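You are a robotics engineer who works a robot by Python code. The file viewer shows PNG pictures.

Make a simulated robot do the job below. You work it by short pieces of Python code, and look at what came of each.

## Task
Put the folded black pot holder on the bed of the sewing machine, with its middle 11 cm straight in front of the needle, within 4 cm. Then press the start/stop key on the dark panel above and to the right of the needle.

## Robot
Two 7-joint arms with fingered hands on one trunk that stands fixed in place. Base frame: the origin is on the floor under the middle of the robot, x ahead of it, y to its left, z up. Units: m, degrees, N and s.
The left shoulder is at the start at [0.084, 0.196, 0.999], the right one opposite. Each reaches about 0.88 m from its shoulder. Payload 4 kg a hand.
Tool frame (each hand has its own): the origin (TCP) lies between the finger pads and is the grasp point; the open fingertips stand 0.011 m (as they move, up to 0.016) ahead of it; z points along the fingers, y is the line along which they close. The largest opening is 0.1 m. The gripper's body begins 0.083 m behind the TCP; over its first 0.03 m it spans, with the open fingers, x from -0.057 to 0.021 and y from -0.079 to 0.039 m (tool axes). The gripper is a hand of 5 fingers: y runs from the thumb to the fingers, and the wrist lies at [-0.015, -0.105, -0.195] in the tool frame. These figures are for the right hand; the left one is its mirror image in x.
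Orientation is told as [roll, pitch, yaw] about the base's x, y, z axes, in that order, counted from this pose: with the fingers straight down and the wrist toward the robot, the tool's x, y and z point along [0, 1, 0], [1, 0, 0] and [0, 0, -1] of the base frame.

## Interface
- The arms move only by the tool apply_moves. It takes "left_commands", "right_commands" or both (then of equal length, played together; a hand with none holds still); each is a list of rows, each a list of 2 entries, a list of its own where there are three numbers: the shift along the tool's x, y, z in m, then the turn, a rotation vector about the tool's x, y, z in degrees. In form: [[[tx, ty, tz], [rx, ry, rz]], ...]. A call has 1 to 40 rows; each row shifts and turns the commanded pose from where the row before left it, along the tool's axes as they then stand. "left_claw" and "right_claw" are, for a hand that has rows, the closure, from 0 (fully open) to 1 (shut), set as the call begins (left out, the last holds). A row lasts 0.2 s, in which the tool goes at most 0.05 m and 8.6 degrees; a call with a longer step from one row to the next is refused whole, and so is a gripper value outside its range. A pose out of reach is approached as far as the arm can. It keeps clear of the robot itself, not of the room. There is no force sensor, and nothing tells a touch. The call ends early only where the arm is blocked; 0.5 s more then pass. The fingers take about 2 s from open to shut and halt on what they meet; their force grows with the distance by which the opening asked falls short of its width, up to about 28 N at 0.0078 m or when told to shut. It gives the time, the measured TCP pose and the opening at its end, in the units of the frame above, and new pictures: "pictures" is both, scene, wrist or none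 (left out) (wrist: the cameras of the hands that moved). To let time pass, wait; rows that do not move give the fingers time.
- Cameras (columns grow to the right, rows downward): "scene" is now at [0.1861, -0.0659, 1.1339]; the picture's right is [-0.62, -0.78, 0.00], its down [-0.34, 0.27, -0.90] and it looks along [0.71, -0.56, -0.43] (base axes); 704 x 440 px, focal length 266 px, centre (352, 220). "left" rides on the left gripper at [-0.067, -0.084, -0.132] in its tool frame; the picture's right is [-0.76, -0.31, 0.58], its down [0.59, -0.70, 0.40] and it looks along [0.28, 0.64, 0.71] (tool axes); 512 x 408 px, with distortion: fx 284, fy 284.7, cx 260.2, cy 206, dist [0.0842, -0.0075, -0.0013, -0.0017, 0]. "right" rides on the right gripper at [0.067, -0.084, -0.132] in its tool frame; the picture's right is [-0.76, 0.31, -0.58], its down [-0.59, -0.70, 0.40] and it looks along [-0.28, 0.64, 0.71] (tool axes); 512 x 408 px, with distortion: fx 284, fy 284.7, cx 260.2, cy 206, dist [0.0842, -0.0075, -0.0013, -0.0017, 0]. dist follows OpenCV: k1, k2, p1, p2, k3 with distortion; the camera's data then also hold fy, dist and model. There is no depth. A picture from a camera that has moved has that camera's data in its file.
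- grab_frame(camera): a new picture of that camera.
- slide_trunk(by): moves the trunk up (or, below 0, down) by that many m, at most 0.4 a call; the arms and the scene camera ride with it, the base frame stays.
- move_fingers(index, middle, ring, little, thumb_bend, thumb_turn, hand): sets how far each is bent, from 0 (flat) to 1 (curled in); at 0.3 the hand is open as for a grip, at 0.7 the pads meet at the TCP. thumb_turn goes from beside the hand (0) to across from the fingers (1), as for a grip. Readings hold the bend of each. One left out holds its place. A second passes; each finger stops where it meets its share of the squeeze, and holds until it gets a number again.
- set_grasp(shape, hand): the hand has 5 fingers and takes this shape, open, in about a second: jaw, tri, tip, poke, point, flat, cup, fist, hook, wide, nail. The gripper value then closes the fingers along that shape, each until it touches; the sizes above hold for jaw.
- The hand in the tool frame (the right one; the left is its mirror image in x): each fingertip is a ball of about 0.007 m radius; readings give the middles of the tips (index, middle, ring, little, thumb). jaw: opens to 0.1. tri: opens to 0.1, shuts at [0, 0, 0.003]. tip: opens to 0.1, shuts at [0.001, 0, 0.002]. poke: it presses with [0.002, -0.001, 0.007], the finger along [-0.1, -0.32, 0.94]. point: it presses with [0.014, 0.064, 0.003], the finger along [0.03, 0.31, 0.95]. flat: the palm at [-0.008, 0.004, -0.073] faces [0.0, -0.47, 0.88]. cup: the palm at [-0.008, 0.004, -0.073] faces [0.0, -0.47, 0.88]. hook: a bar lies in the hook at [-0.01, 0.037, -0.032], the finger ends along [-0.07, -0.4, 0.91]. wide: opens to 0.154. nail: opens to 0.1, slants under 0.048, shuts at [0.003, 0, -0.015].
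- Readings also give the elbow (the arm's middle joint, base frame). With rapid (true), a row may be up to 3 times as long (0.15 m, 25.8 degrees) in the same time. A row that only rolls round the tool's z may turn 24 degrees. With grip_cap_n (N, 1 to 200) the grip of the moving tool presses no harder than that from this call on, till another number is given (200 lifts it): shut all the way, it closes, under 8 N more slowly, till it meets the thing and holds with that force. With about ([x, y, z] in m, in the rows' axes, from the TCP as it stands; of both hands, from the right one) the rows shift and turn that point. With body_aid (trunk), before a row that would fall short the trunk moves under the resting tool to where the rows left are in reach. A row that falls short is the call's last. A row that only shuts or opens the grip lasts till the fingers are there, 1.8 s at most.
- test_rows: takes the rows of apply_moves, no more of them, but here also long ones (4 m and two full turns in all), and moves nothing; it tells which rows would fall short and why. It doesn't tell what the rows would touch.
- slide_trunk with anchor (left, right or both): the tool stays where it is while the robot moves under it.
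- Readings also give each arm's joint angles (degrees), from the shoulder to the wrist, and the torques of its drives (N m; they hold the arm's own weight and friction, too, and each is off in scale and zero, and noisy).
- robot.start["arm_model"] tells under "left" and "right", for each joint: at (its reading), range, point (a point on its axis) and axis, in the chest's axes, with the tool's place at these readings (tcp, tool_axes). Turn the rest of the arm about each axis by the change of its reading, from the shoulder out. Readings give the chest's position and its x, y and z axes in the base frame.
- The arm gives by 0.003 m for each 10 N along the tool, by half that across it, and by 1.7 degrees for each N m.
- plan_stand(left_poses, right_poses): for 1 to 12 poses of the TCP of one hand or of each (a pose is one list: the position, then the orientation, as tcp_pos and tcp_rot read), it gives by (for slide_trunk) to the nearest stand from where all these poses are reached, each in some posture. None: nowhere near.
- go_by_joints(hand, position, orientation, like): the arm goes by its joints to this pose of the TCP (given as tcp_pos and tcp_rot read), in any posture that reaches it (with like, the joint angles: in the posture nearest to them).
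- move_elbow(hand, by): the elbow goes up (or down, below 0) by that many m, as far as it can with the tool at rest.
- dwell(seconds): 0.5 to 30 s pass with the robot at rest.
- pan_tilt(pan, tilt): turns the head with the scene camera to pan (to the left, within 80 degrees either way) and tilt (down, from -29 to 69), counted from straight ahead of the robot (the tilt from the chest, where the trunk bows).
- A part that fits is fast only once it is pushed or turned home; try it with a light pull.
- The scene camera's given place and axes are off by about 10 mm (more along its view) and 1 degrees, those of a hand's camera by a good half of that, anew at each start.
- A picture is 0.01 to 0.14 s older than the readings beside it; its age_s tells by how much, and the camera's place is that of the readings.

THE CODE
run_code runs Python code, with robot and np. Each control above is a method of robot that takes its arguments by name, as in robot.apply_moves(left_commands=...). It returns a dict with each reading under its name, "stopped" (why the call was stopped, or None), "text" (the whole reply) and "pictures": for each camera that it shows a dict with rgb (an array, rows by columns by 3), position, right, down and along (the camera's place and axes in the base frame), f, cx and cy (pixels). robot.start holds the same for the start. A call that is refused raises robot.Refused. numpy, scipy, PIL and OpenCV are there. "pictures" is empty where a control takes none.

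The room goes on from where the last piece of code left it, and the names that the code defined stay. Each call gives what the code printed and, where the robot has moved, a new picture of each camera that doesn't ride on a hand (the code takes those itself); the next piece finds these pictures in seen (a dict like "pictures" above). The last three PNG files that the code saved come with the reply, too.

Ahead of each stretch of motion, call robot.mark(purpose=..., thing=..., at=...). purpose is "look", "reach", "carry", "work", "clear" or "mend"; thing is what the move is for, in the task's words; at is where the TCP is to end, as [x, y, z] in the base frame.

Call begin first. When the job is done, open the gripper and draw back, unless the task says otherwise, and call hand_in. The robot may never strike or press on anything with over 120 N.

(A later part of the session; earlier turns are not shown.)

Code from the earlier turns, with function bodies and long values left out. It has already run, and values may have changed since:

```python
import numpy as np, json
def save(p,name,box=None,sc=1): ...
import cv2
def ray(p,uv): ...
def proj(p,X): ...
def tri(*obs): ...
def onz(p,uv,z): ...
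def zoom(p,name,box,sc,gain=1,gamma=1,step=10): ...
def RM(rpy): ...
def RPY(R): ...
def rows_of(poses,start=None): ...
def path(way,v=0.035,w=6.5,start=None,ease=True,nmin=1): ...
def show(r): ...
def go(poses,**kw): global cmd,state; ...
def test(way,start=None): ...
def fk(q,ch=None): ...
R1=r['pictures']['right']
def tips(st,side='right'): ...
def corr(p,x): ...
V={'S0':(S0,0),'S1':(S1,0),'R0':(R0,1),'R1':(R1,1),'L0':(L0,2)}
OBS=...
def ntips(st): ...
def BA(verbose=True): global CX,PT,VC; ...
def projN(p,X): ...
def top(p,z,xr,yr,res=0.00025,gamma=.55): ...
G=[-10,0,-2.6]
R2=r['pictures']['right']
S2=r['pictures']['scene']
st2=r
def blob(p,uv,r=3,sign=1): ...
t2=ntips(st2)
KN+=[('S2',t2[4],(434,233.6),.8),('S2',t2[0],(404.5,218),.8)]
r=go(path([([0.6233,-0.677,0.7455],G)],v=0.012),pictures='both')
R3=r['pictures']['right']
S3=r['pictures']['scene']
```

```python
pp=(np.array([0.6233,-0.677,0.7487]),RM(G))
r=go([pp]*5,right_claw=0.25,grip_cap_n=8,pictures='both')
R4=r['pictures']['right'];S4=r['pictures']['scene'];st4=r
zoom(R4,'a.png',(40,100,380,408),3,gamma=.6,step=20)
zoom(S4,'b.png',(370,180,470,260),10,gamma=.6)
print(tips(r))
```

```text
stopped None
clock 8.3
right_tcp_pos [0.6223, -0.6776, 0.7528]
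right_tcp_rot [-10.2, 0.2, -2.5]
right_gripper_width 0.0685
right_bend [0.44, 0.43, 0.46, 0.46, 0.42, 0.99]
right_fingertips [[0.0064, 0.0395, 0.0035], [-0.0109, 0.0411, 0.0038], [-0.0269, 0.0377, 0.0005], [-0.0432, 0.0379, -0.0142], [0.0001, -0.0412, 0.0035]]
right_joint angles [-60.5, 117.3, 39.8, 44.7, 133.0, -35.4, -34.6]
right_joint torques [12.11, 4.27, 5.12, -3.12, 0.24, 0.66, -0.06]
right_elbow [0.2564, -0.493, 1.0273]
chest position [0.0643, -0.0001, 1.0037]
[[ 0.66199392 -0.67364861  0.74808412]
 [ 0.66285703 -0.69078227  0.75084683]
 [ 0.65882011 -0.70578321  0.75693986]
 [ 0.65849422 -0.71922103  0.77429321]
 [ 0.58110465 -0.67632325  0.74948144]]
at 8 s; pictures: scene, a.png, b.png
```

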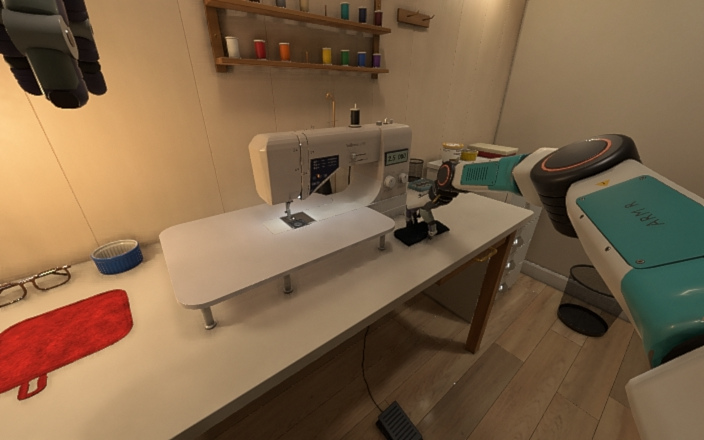

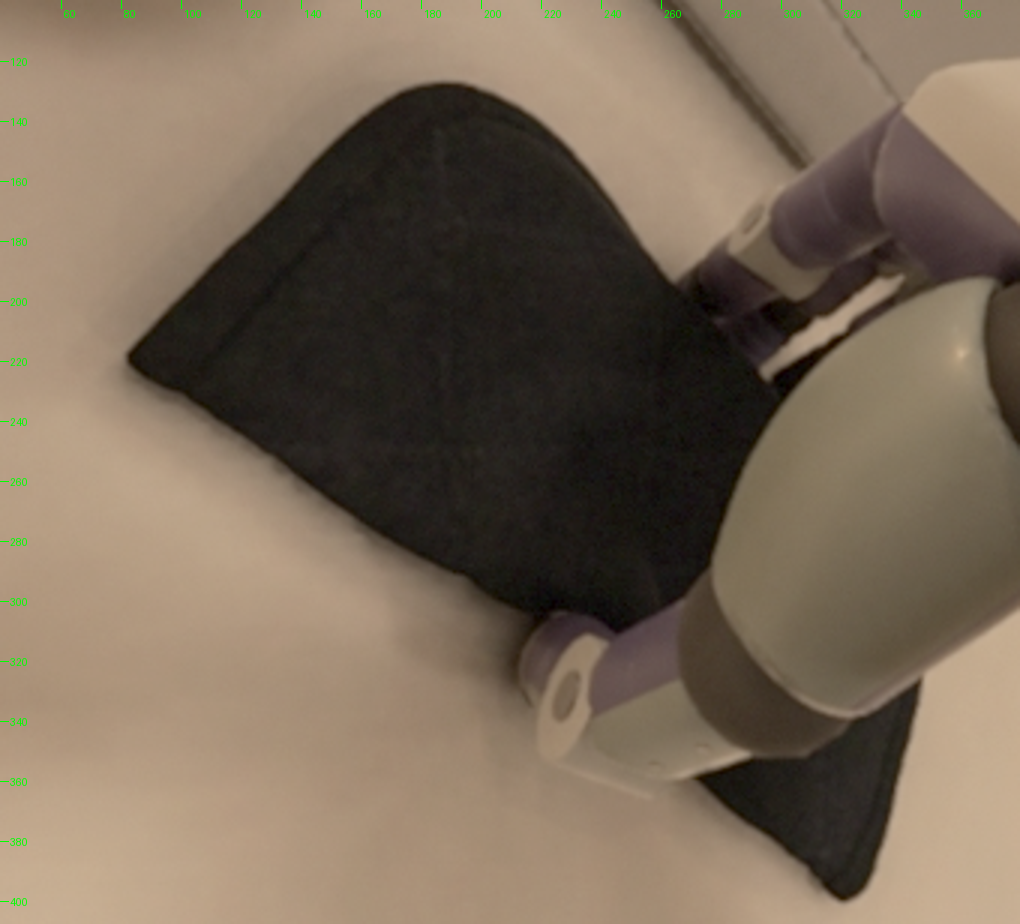

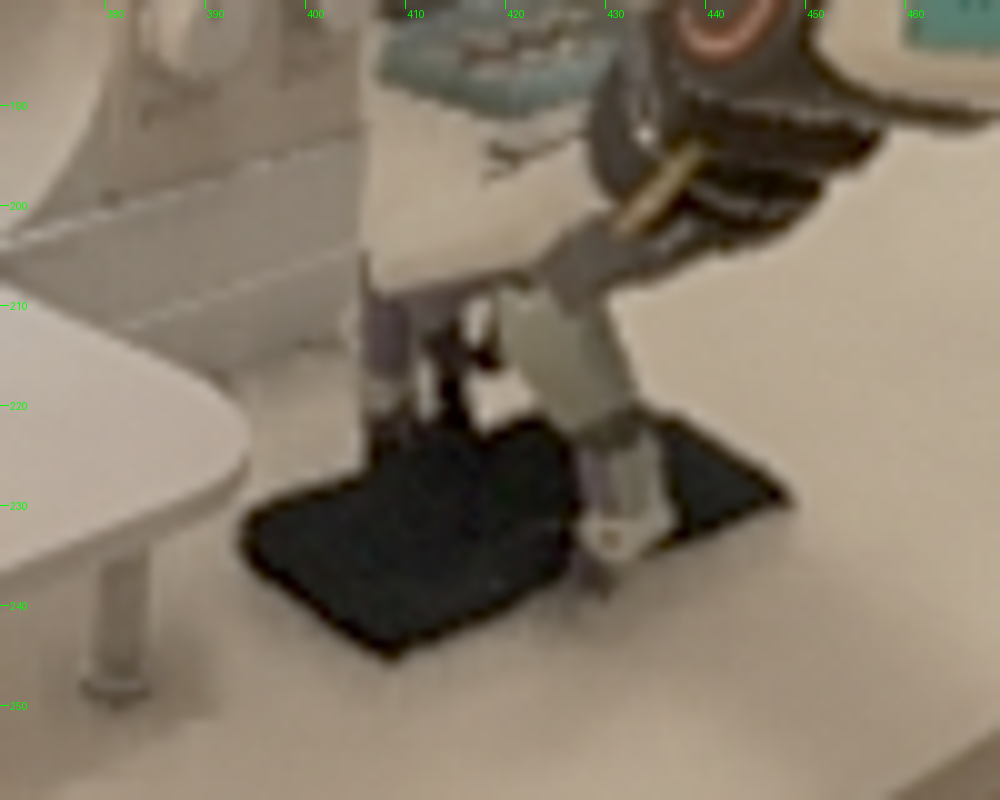

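```python
R4b=robot.grab_frame(camera='right')['pictures']['right']
acc=[R4b['rgb'].astype(float)]+[robot.grab_frame(camera='right')['pictures']['right']['rgb'].astype(float) for _ in range(3)]
A=dict(R4b);A['rgb']=np.mean(acc,0)
zoom(A,'a.png',(130,120,350,360),5,gamma=.8,gain=4,step=20)
c=corr(R4b,CX[1]);print([proj(c,t).round(1) for t in tips(st4)])
```

```text
[array([269.5, 204.1]), array([288.4, 217.3]), array([306.9, 232.5]), array([339.2, 239. ]), array([231. , 325.8])]
at 9 s; pictures: a.png
```

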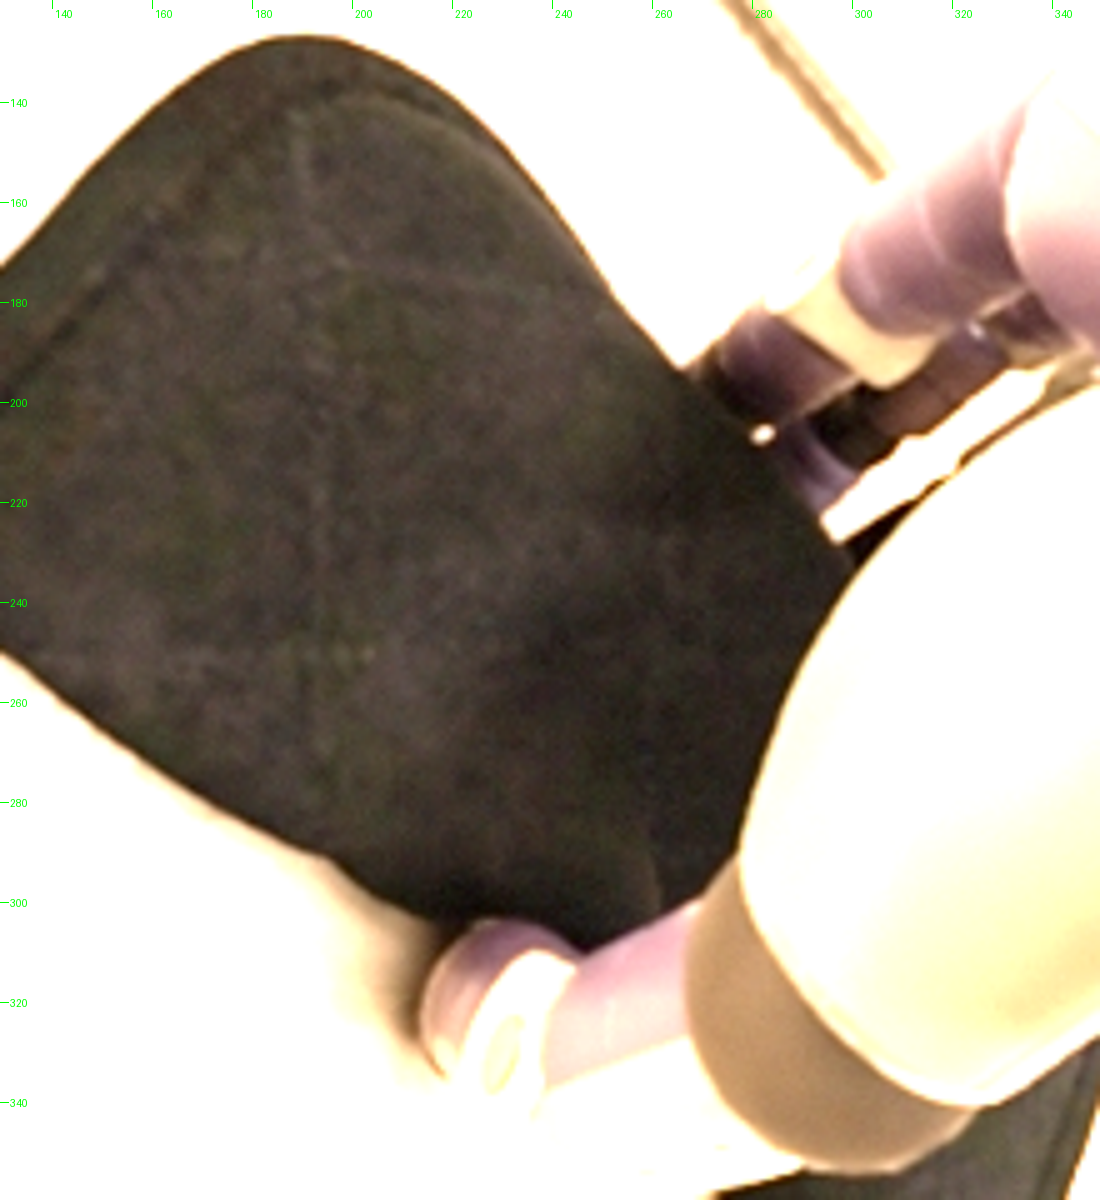

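```python
ps=[(np.array([0.6233,-0.677,z]),RM(G)) for z in (0.750,0.751,0.752,0.7525,0.7525)]
r=go(ps,right_claw=0.55,pictures='both')
R5=r['pictures']['right'];S5=r['pictures']['scene'];st5=r
zoom(R5,'a.png',(40,80,380,408),3,gamma=.55,gain=1.3,step=20)
zoom(S5,'b.png',(370,180,470,260),10,gamma=.6)
print(tips(r))
```

```text
stopped None
clock 10.7
right_tcp_pos [0.6229, -0.6761, 0.7532]
right_tcp_rot [-10.1, 0.0, -2.4]
right_gripper_width 0.0312
right_bend [0.59, 0.58, 0.62, 0.62, 0.57, 1.0]
right_fingertips [[0.006, 0.021, 0.0039], [-0.0118, 0.0219, 0.0029], [-0.0267, 0.0177, 0.0003], [-0.0425, 0.0192, -0.0109], [0.001, -0.0222, 0.0023]]
right_joint angles [-59.7, 116.9, 39.5, 45.5, 132.4, -35.1, -34.2]
right_joint torques [14.32, 4.53, 6.21, -4.73, 0.26, 0.79, -0.02]
right_elbow [0.2532, -0.4942, 1.0304]
chest position [0.0647, -0.001, 1.0027]
[[ 0.6441003  -0.67176088  0.74830824]
 [ 0.64427302 -0.68913214  0.75241427]
 [ 0.63948152 -0.70315694  0.75758694]
 [ 0.64041107 -0.71679888  0.77138417]
 [ 0.60074381 -0.67458971  0.75076028]]
at 11 s; pictures: scene, a.png, b.png
```

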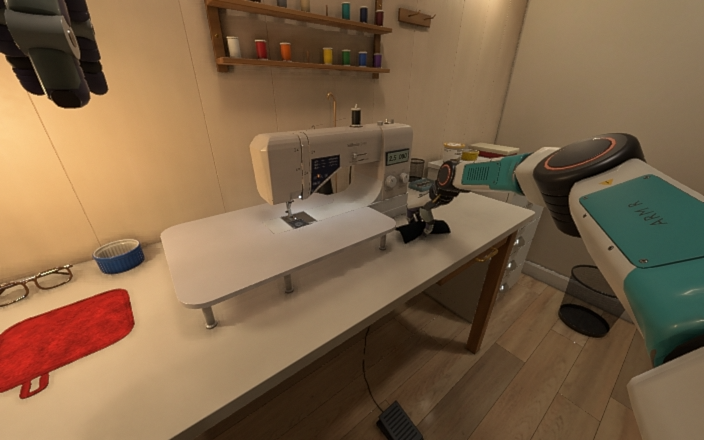

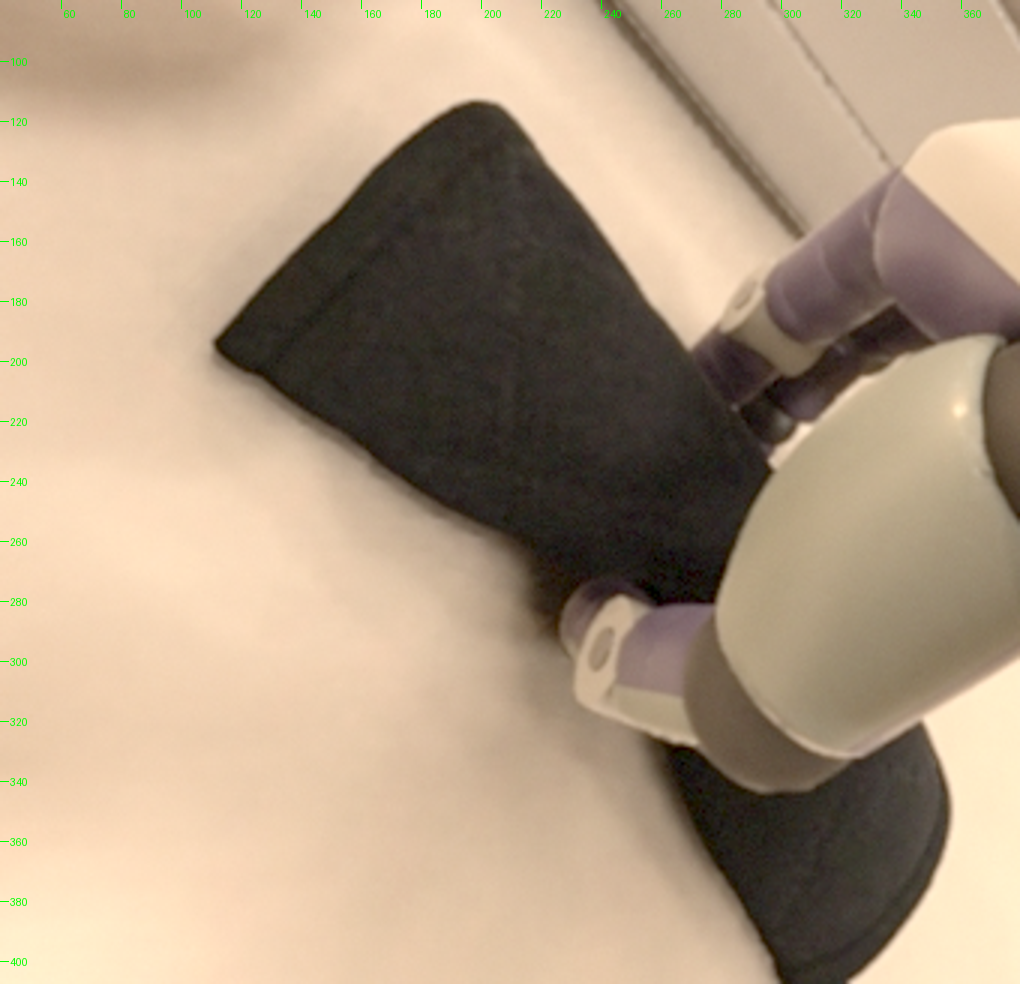

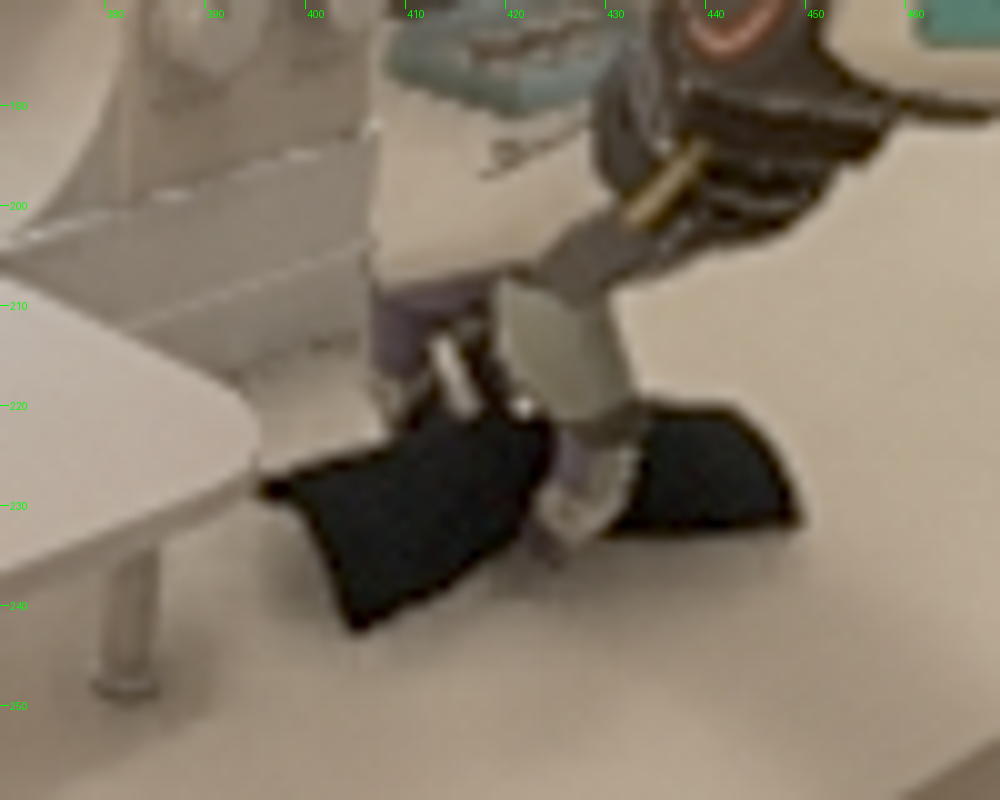

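```python
robot.mark(purpose='carry',thing='folded black pot holder',at=[0.685,-0.343,0.833])
r=go(path([([0.6233,-0.677,0.79],G),([0.622,-0.668,0.872],G)],v=0.022),pictures='both')
R6=r['pictures']['right'];S6=r['pictures']['scene'];st6=r
zoom(R6,'a.png',(0,0,512,408),2,gamma=.6,step=20)
zoom(S6,'b.png',(350,140,470,260),8,gamma=.6)
```

```text
stopped None
clock 13.1
right_tcp_pos [0.6238, -0.6656, 0.8718]
right_tcp_rot [-10.1, 0.0, -2.4]
right_gripper_width 0.0459
right_bend [0.52, 0.52, 0.52, 0.52, 0.52, 1.0]
right_fingertips [[0.0063, 0.0296, 0.0034], [-0.0112, 0.0299, 0.0027], [-0.027, 0.0298, 0.0001], [-0.0441, 0.0304, -0.0124], [-0.0004, -0.031, 0.0026]]
right_joint angles [-41.5, 117.6, 35.2, 48.2, 122.9, -47.3, -27.0]
right_joint torques [13.84, 9.83, 6.44, -3.84, 0.25, 0.95, -0.06]
right_elbow [0.24, -0.4944, 1.0837]
chest position [0.0638, 0.0006, 1.0021]
at 13 s; pictures: scene, a.png, b.png
```

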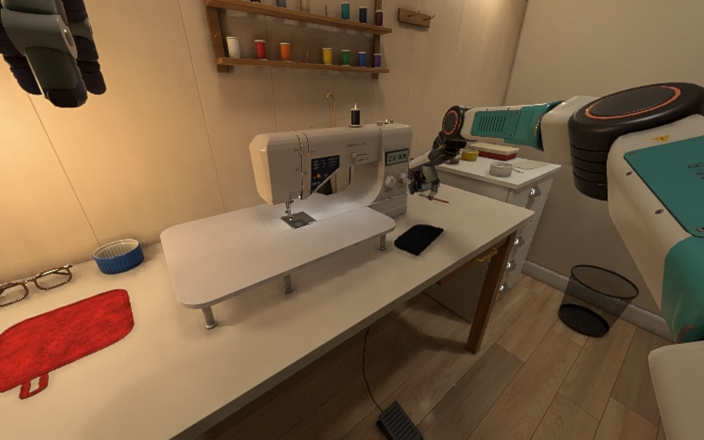

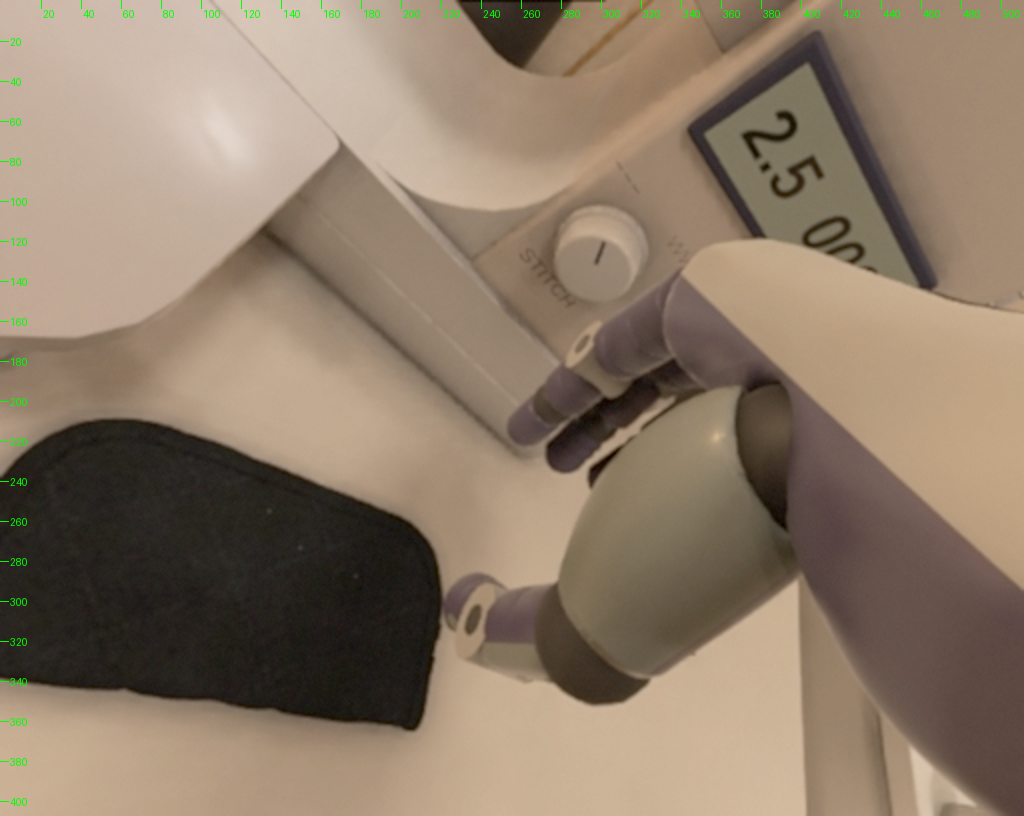

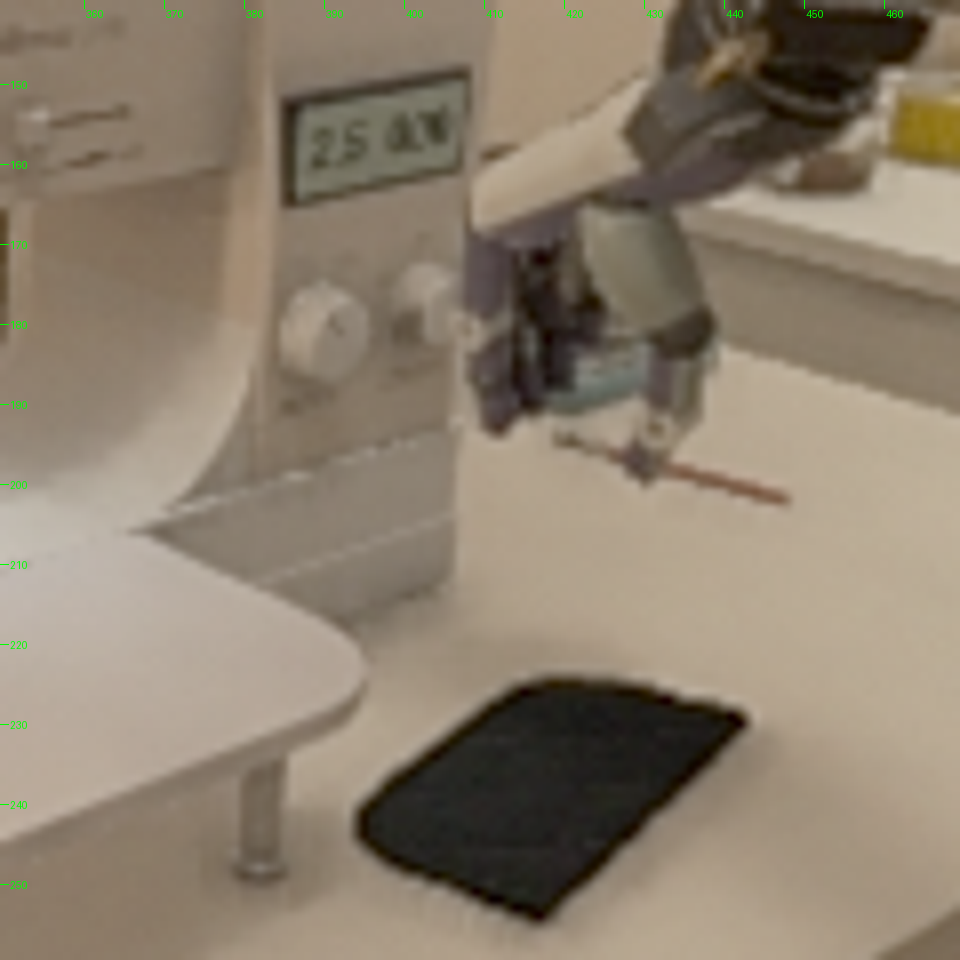

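```python
top(corr(R6,CX[1]),0.748,(0.52,0.70),(-0.77,-0.51)).save('a.png')
top(corr(S6,CX[0]),0.748,(0.52,0.70),(-0.77,-0.51)).save('b.png')
```

```text
at 13 s; pictures: a.png, b.png
```

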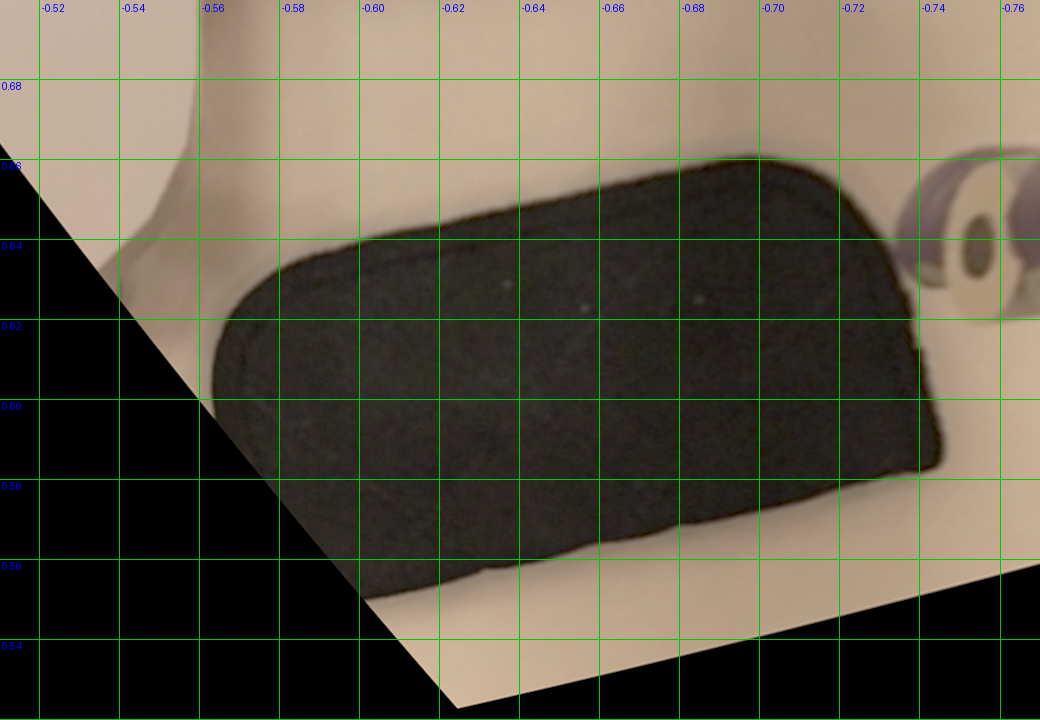

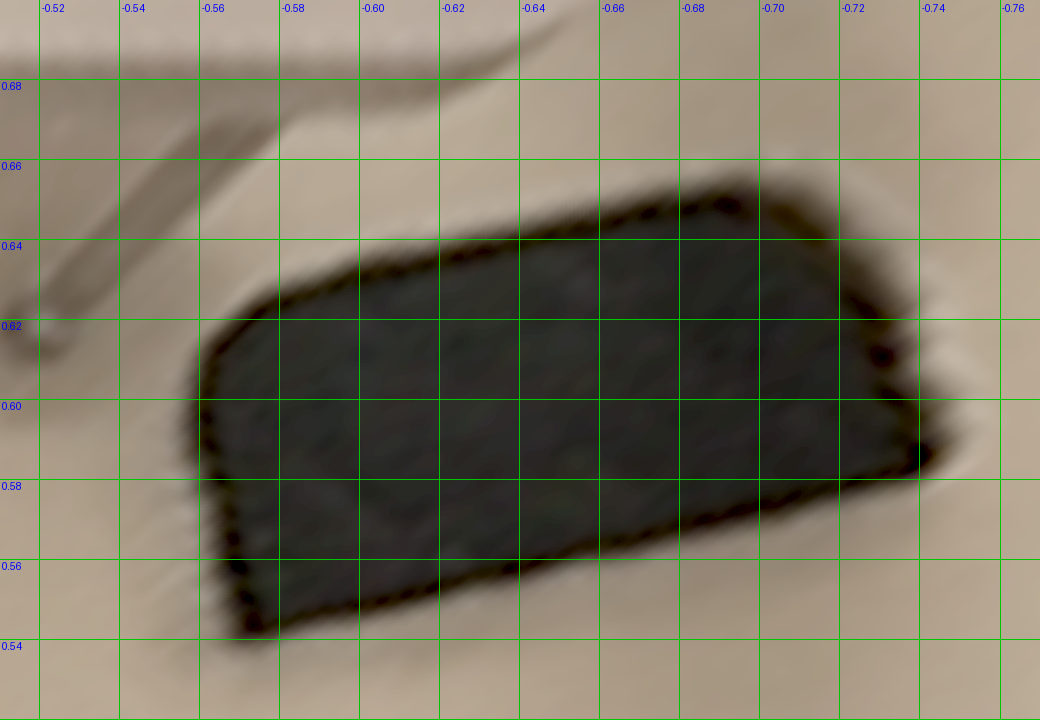

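```python
G=[-5,0,12.8]
robot.mark(purpose='mend',thing='folded black pot holder',at=[0.604,-0.647,0.751])
w=[([0.6045,-0.6475,0.795],G),([0.6040,-0.6475,0.7495],G)]
ps=path(w,v=0.016,w=4)
print(len(ps),robot.test_rows(right_commands=rows_of(ps))['text'])
r=go(ps,right_claw=0,pictures='both')
R7=r['pictures']['right'];S7=r['pictures']['scene'];st7=r
zoom(R7,'a.png',(40,80,380,408),3,gamma=.6,step=20)
zoom(S7,'b.png',(370,180,470,260),10,gamma=.6)
print(tips(r))
```

```text
10 every row is in reach
right fingertips at the last pose, as now bent (base frame): [[0.632, -0.636, 0.746], [0.636, -0.652, 0.748], [0.64, -0.667, 0.753], [0.644, -0.681, 0.766], [0.575, -0.655, 0.747]]
stopped None
clock 15.5
right_tcp_pos [0.6048, -0.6476, 0.7512]
right_tcp_rot [-5.2, 0.1, 13.0]
right_gripper_width 0.0995
right_bend [0.3, 0.3, 0.3, 0.31, 0.28, 0.98]
right_fingertips [[0.0062, 0.0557, 0.0002], [-0.011, 0.0566, 0.0041], [-0.0275, 0.0583, 0.0003], [-0.0431, 0.053, -0.021], [-0.0001, -0.0584, 0.0029]]
right_joint angles [-62.6, 112.9, 47.9, 45.6, 142.2, -45.6, -56.1]
right_joint torques [14.43, 3.66, 6.66, -3.12, 0.47, 0.7, 0.02]
right_elbow [0.2368, -0.5014, 1.0207]
chest position [0.0642, 0.0008, 1.0021]
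[[ 0.65768616 -0.62907197  0.75034169]
 [ 0.66249188 -0.64590503  0.74801505]
 [ 0.66777623 -0.6611959   0.75329187]
 [ 0.66571109 -0.67563588  0.7759273 ]
 [ 0.54797351 -0.66109139  0.74842293]]
at 15 s; pictures: scene, a.png, b.png
```

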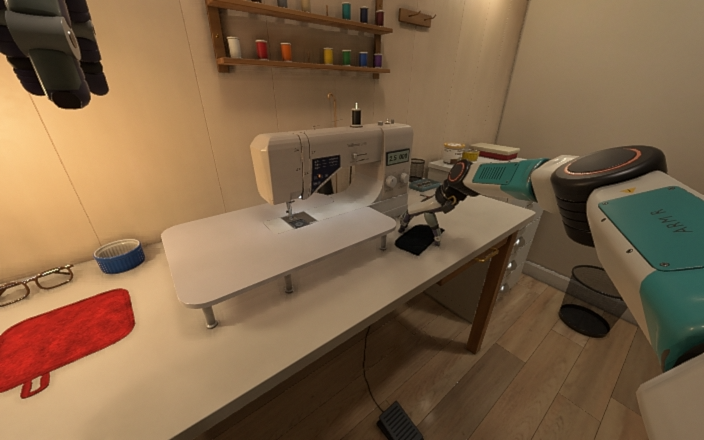

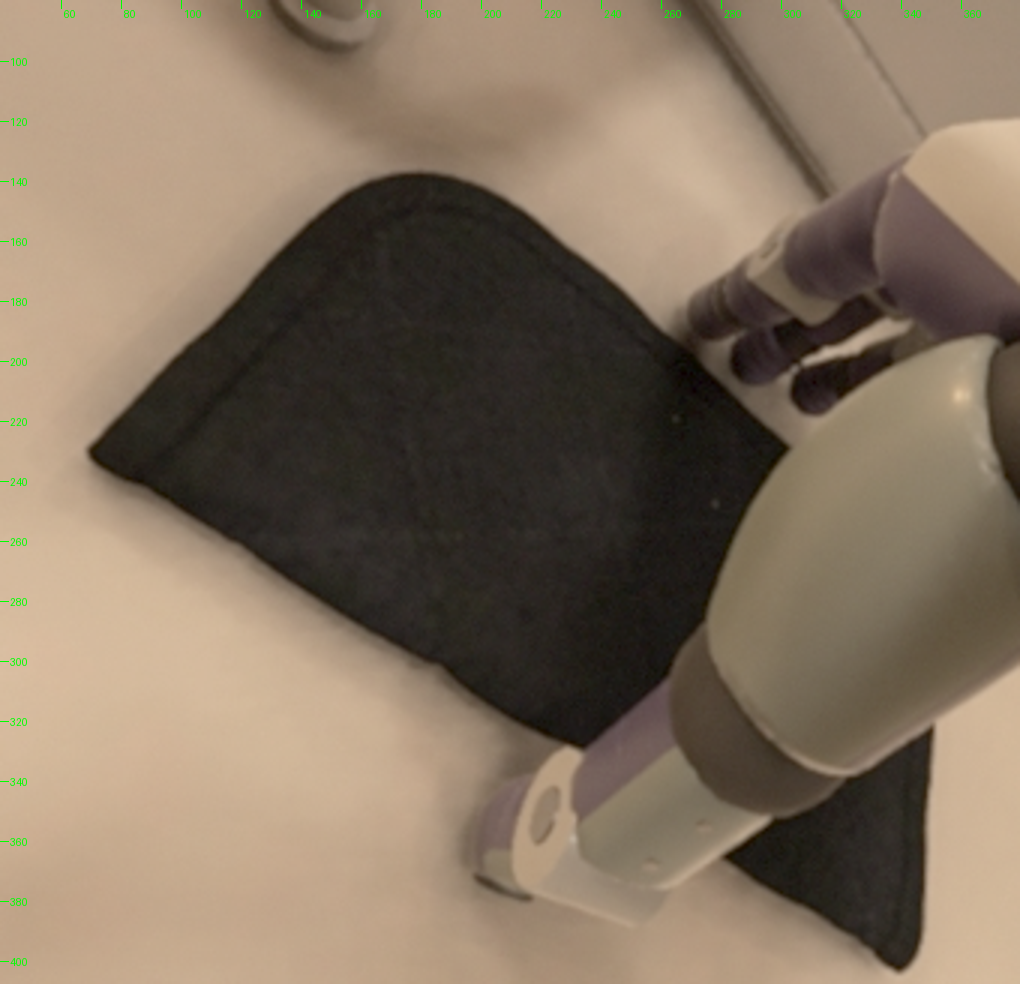

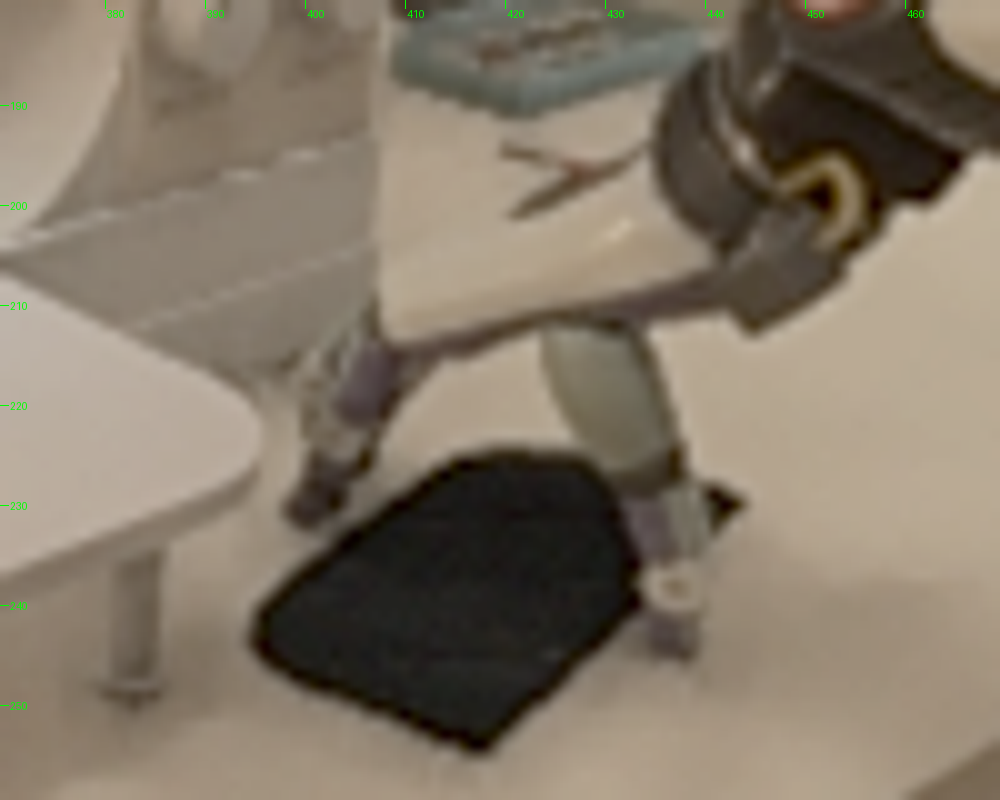

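```python
ps=[(np.array([0.604,-0.6475,z]),RM(G)) for z in (0.750,0.7505,0.7505,0.7505,0.7505,0.7505,0.7505,0.7505,0.7505,0.7505)]
r=go(ps,right_claw=1,grip_cap_n=25,pictures='both')
R8=r['pictures']['right'];S8=r['pictures']['scene'];st8=r
zoom(R8,'a.png',(40,80,380,408),3,gamma=.55,gain=1.3,step=20)
zoom(S8,'b.png',(370,180,470,260),10,gamma=.6)
print(tips(r))
```

```text
stopped None
clock 18.4
right_tcp_pos [0.6048, -0.6465, 0.7528]
right_tcp_rot [-5.1, 0.3, 13.1]
right_gripper_width 0.0268
right_bend [0.62, 0.65, 0.65, 0.56, 0.55, 1.0]
right_fingertips [[0.0063, 0.017, 0.0039], [-0.0111, 0.014, 0.0038], [-0.0273, 0.0141, 0.0001], [-0.0429, 0.0259, -0.0111], [-0.0005, -0.0268, 0.0033]]
right_joint angles [-62.7, 113.3, 47.9, 45.1, 142.3, -46.0, -56.1]
right_joint torques [12.73, 3.69, 6.65, -2.56, 0.54, 0.73, -0.02]
right_elbow [0.2403, -0.5015, 1.0171]
chest position [0.0655, -0.0003, 1.0035]
[[ 0.61999103 -0.63687816  0.74826646]
 [ 0.62100364 -0.65442759  0.74992851]
 [ 0.62470984 -0.66979443  0.75505335]
 [ 0.63956267 -0.68126927  0.76753381]
 [ 0.57886063 -0.6533488   0.74969788]]
at 18 s; pictures: scene, a.png, b.png
```

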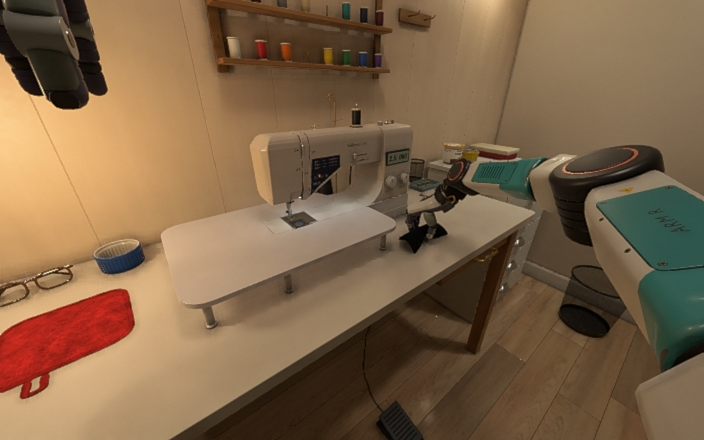

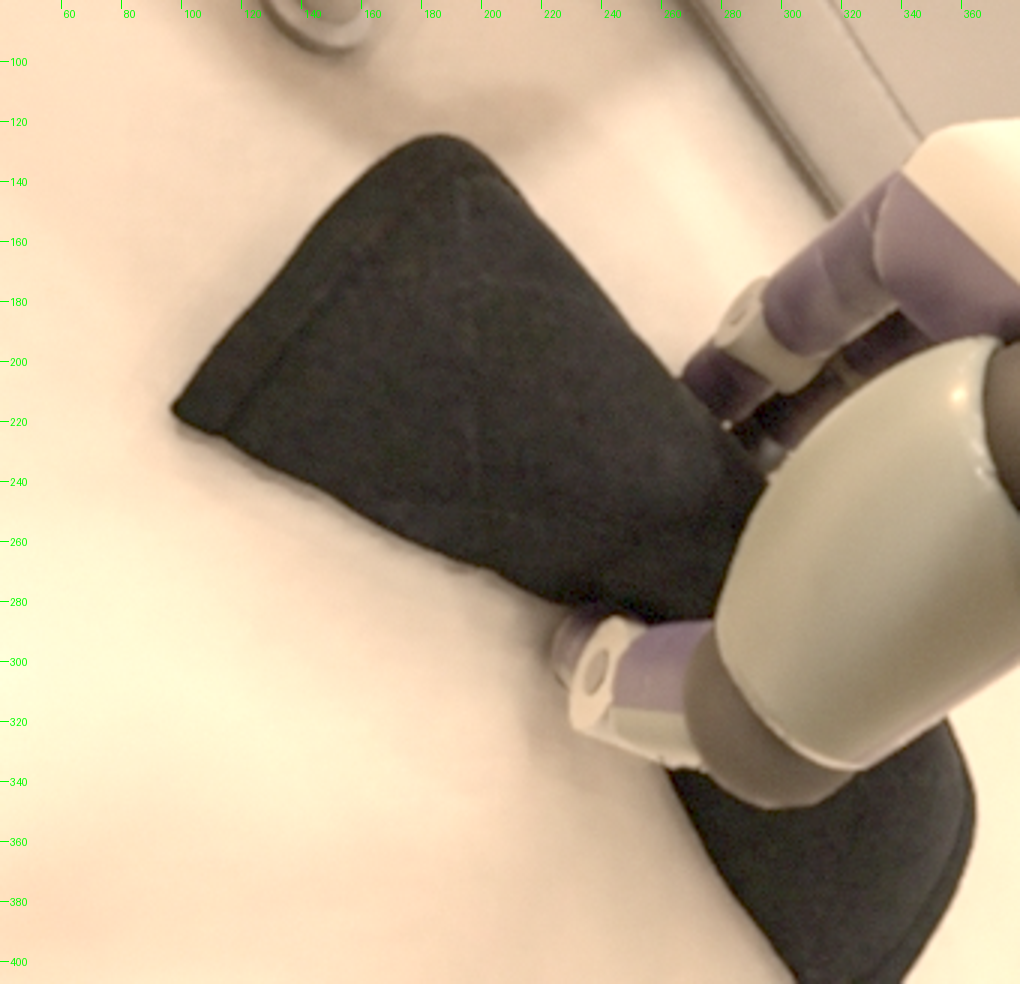

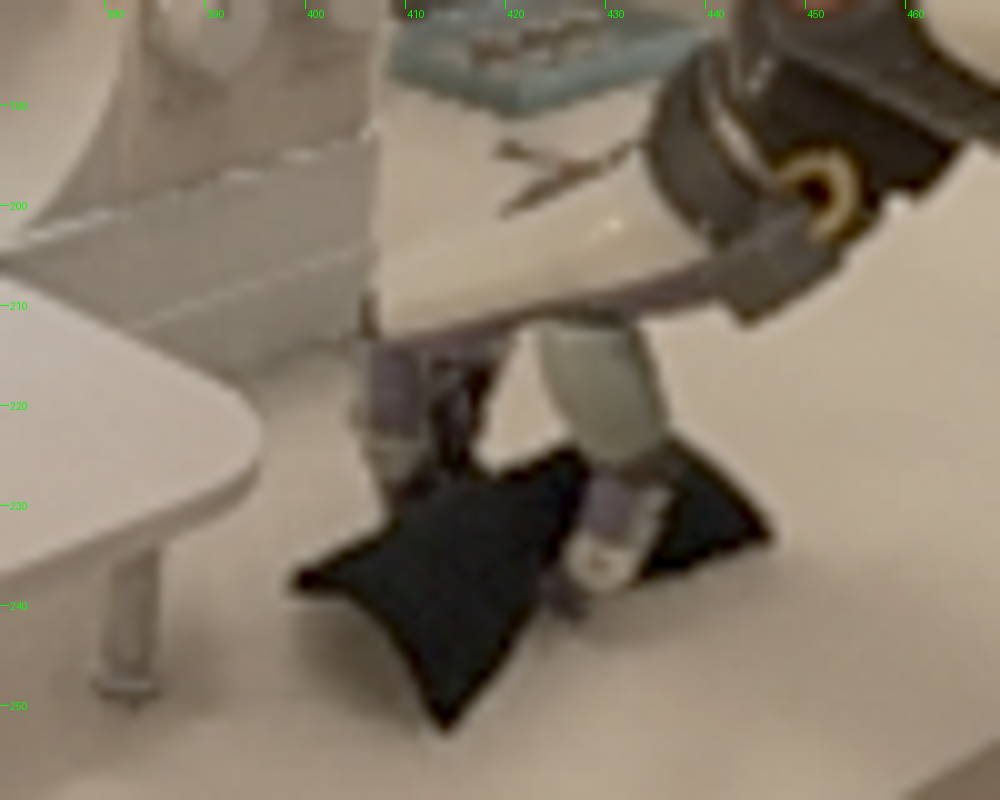

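```python
robot.mark(purpose='carry',thing='folded black pot holder',at=[0.685,-0.345,0.832])
r=go(path([([0.603,-0.652,0.782],G)],v=0.008),pictures='both')
R9=r['pictures']['right'];S9=r['pictures']['scene'];st9=r
zoom(R9,'a.png',(40,80,380,408),3,gamma=.55,gain=1.3,step=20)
zoom(S9,'b.png',(370,180,470,260),10,gamma=.6)
```

```text
stopped None
clock 20.3
right_tcp_pos [0.6026, -0.6531, 0.7827]
right_tcp_rot [-5.1, 0.1, 12.9]
right_gripper_width 0.0043
right_bend [0.66, 0.7, 0.72, 0.71, 0.64, 1.0]
right_fingertips [[0.007, 0.0119, 0.0032], [-0.011, 0.0031, 0.0054], [-0.0269, 0.0002, 0.0011], [-0.0434, 0.0075, -0.0119], [0.0001, -0.0173, 0.0044]]
right_joint angles [-58.1, 112.9, 47.2, 44.7, 139.6, -49.3, -54.4]
right_joint torques [13.83, 5.62, 7.18, -2.92, 0.49, 0.65, 0.04]
right_elbow [0.2362, -0.5029, 1.032]
chest position [0.0641, 0.0, 1.0031]
at 20 s; pictures: scene, a.png, b.png
```

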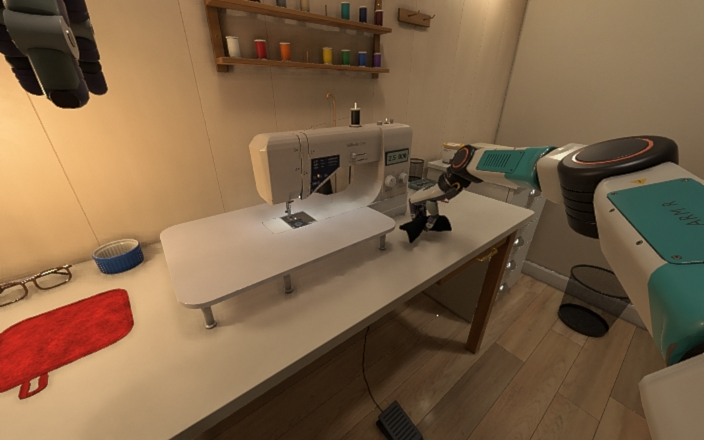

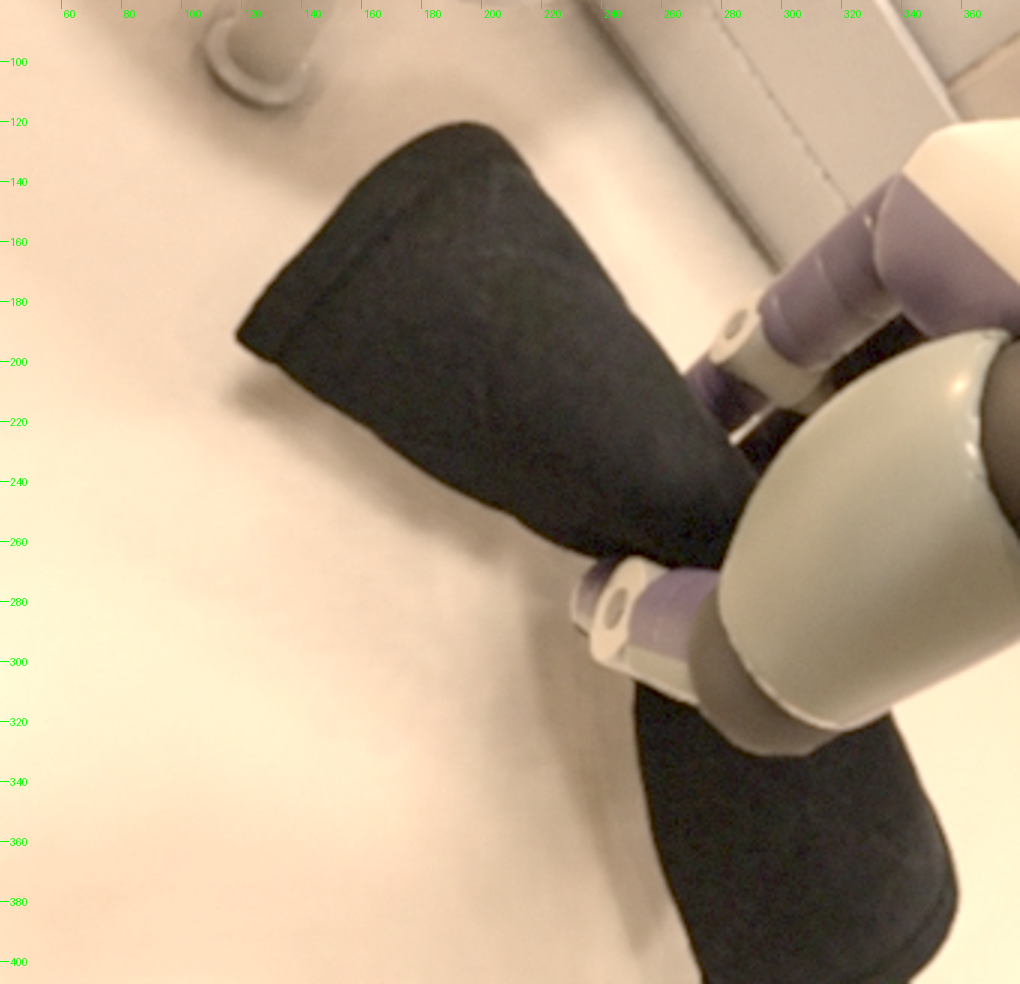

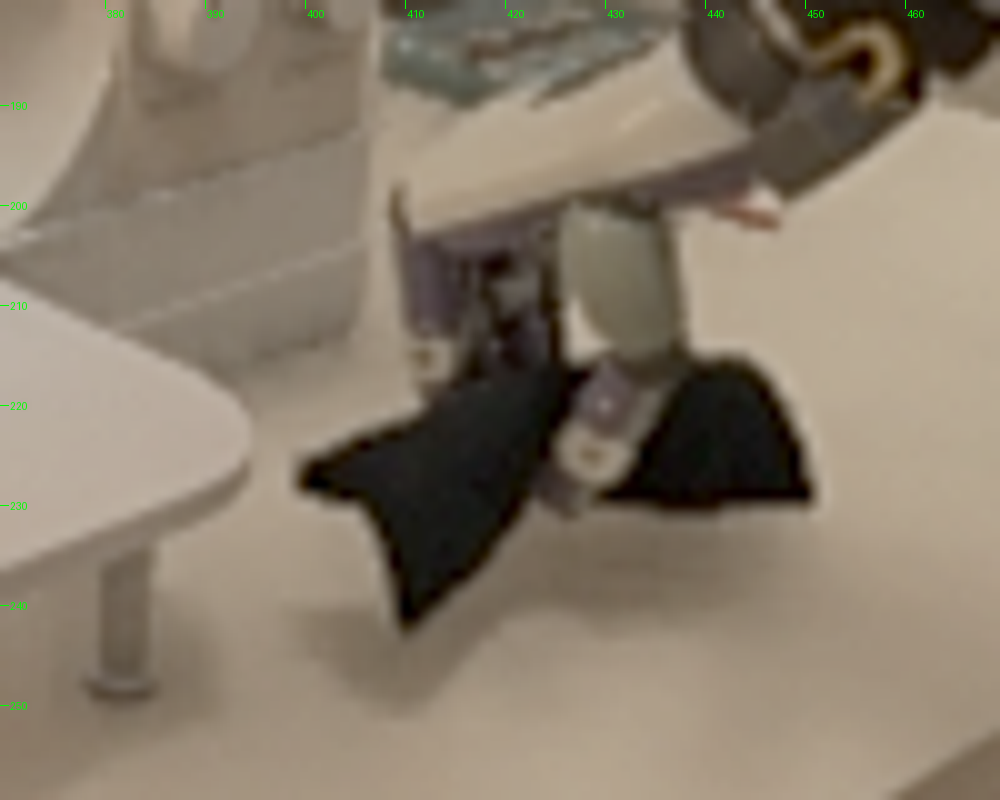

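```python
ps=path([([0.603,-0.650,0.855],[-5,0,11]),([0.615,-0.60,0.878],[-5,0,8]),([0.655,-0.46,0.875],[-5,0,2])],v=0.028)
print(len(ps),robot.test_rows(right_commands=rows_of(ps))['text'])
r=go(ps,pictures='both')
R10=r['pictures']['right'];S10=r['pictures']['scene'];st10=r
zoom(R10,'a.png',(0,0,512,408),2,gamma=.7,step=20)
zoom(S10,'b.png',(260,130,420,260),6,gamma=.7)
```

```text
12 every row is in reach
right fingertips at the last pose, as now bent (base frame): [[0.667, -0.454, 0.872], [0.659, -0.471, 0.871], [0.656, -0.487, 0.877], [0.67, -0.501, 0.89], [0.638, -0.461, 0.871]]
stopped None
clock 24.4
right_tcp_pos [0.6562, -0.4603, 0.8752]
right_tcp_rot [-5.3, -0.1, 2.0]
right_gripper_width 0.0063
right_bend [0.68, 0.7, 0.72, 0.66, 0.64, 1.0]
right_fingertips [[0.0061, 0.0109, 0.0028], [-0.011, 0.0031, 0.0054], [-0.0269, 0.0002, 0.0011], [-0.0431, 0.013, -0.0111], [0.0001, -0.0173, 0.0044]]
right_joint angles [-27.3, 125.6, 23.6, 81.1, 109.9, -38.3, 8.8]
right_joint torques [14.53, 9.47, 8.13, -4.22, 0.09, 0.95, -0.05]
right_elbow [0.2405, -0.4686, 1.1392]
chest position [0.0653, -0.0005, 1.0011]
at 25 s; pictures: scene, a.png, b.png
```

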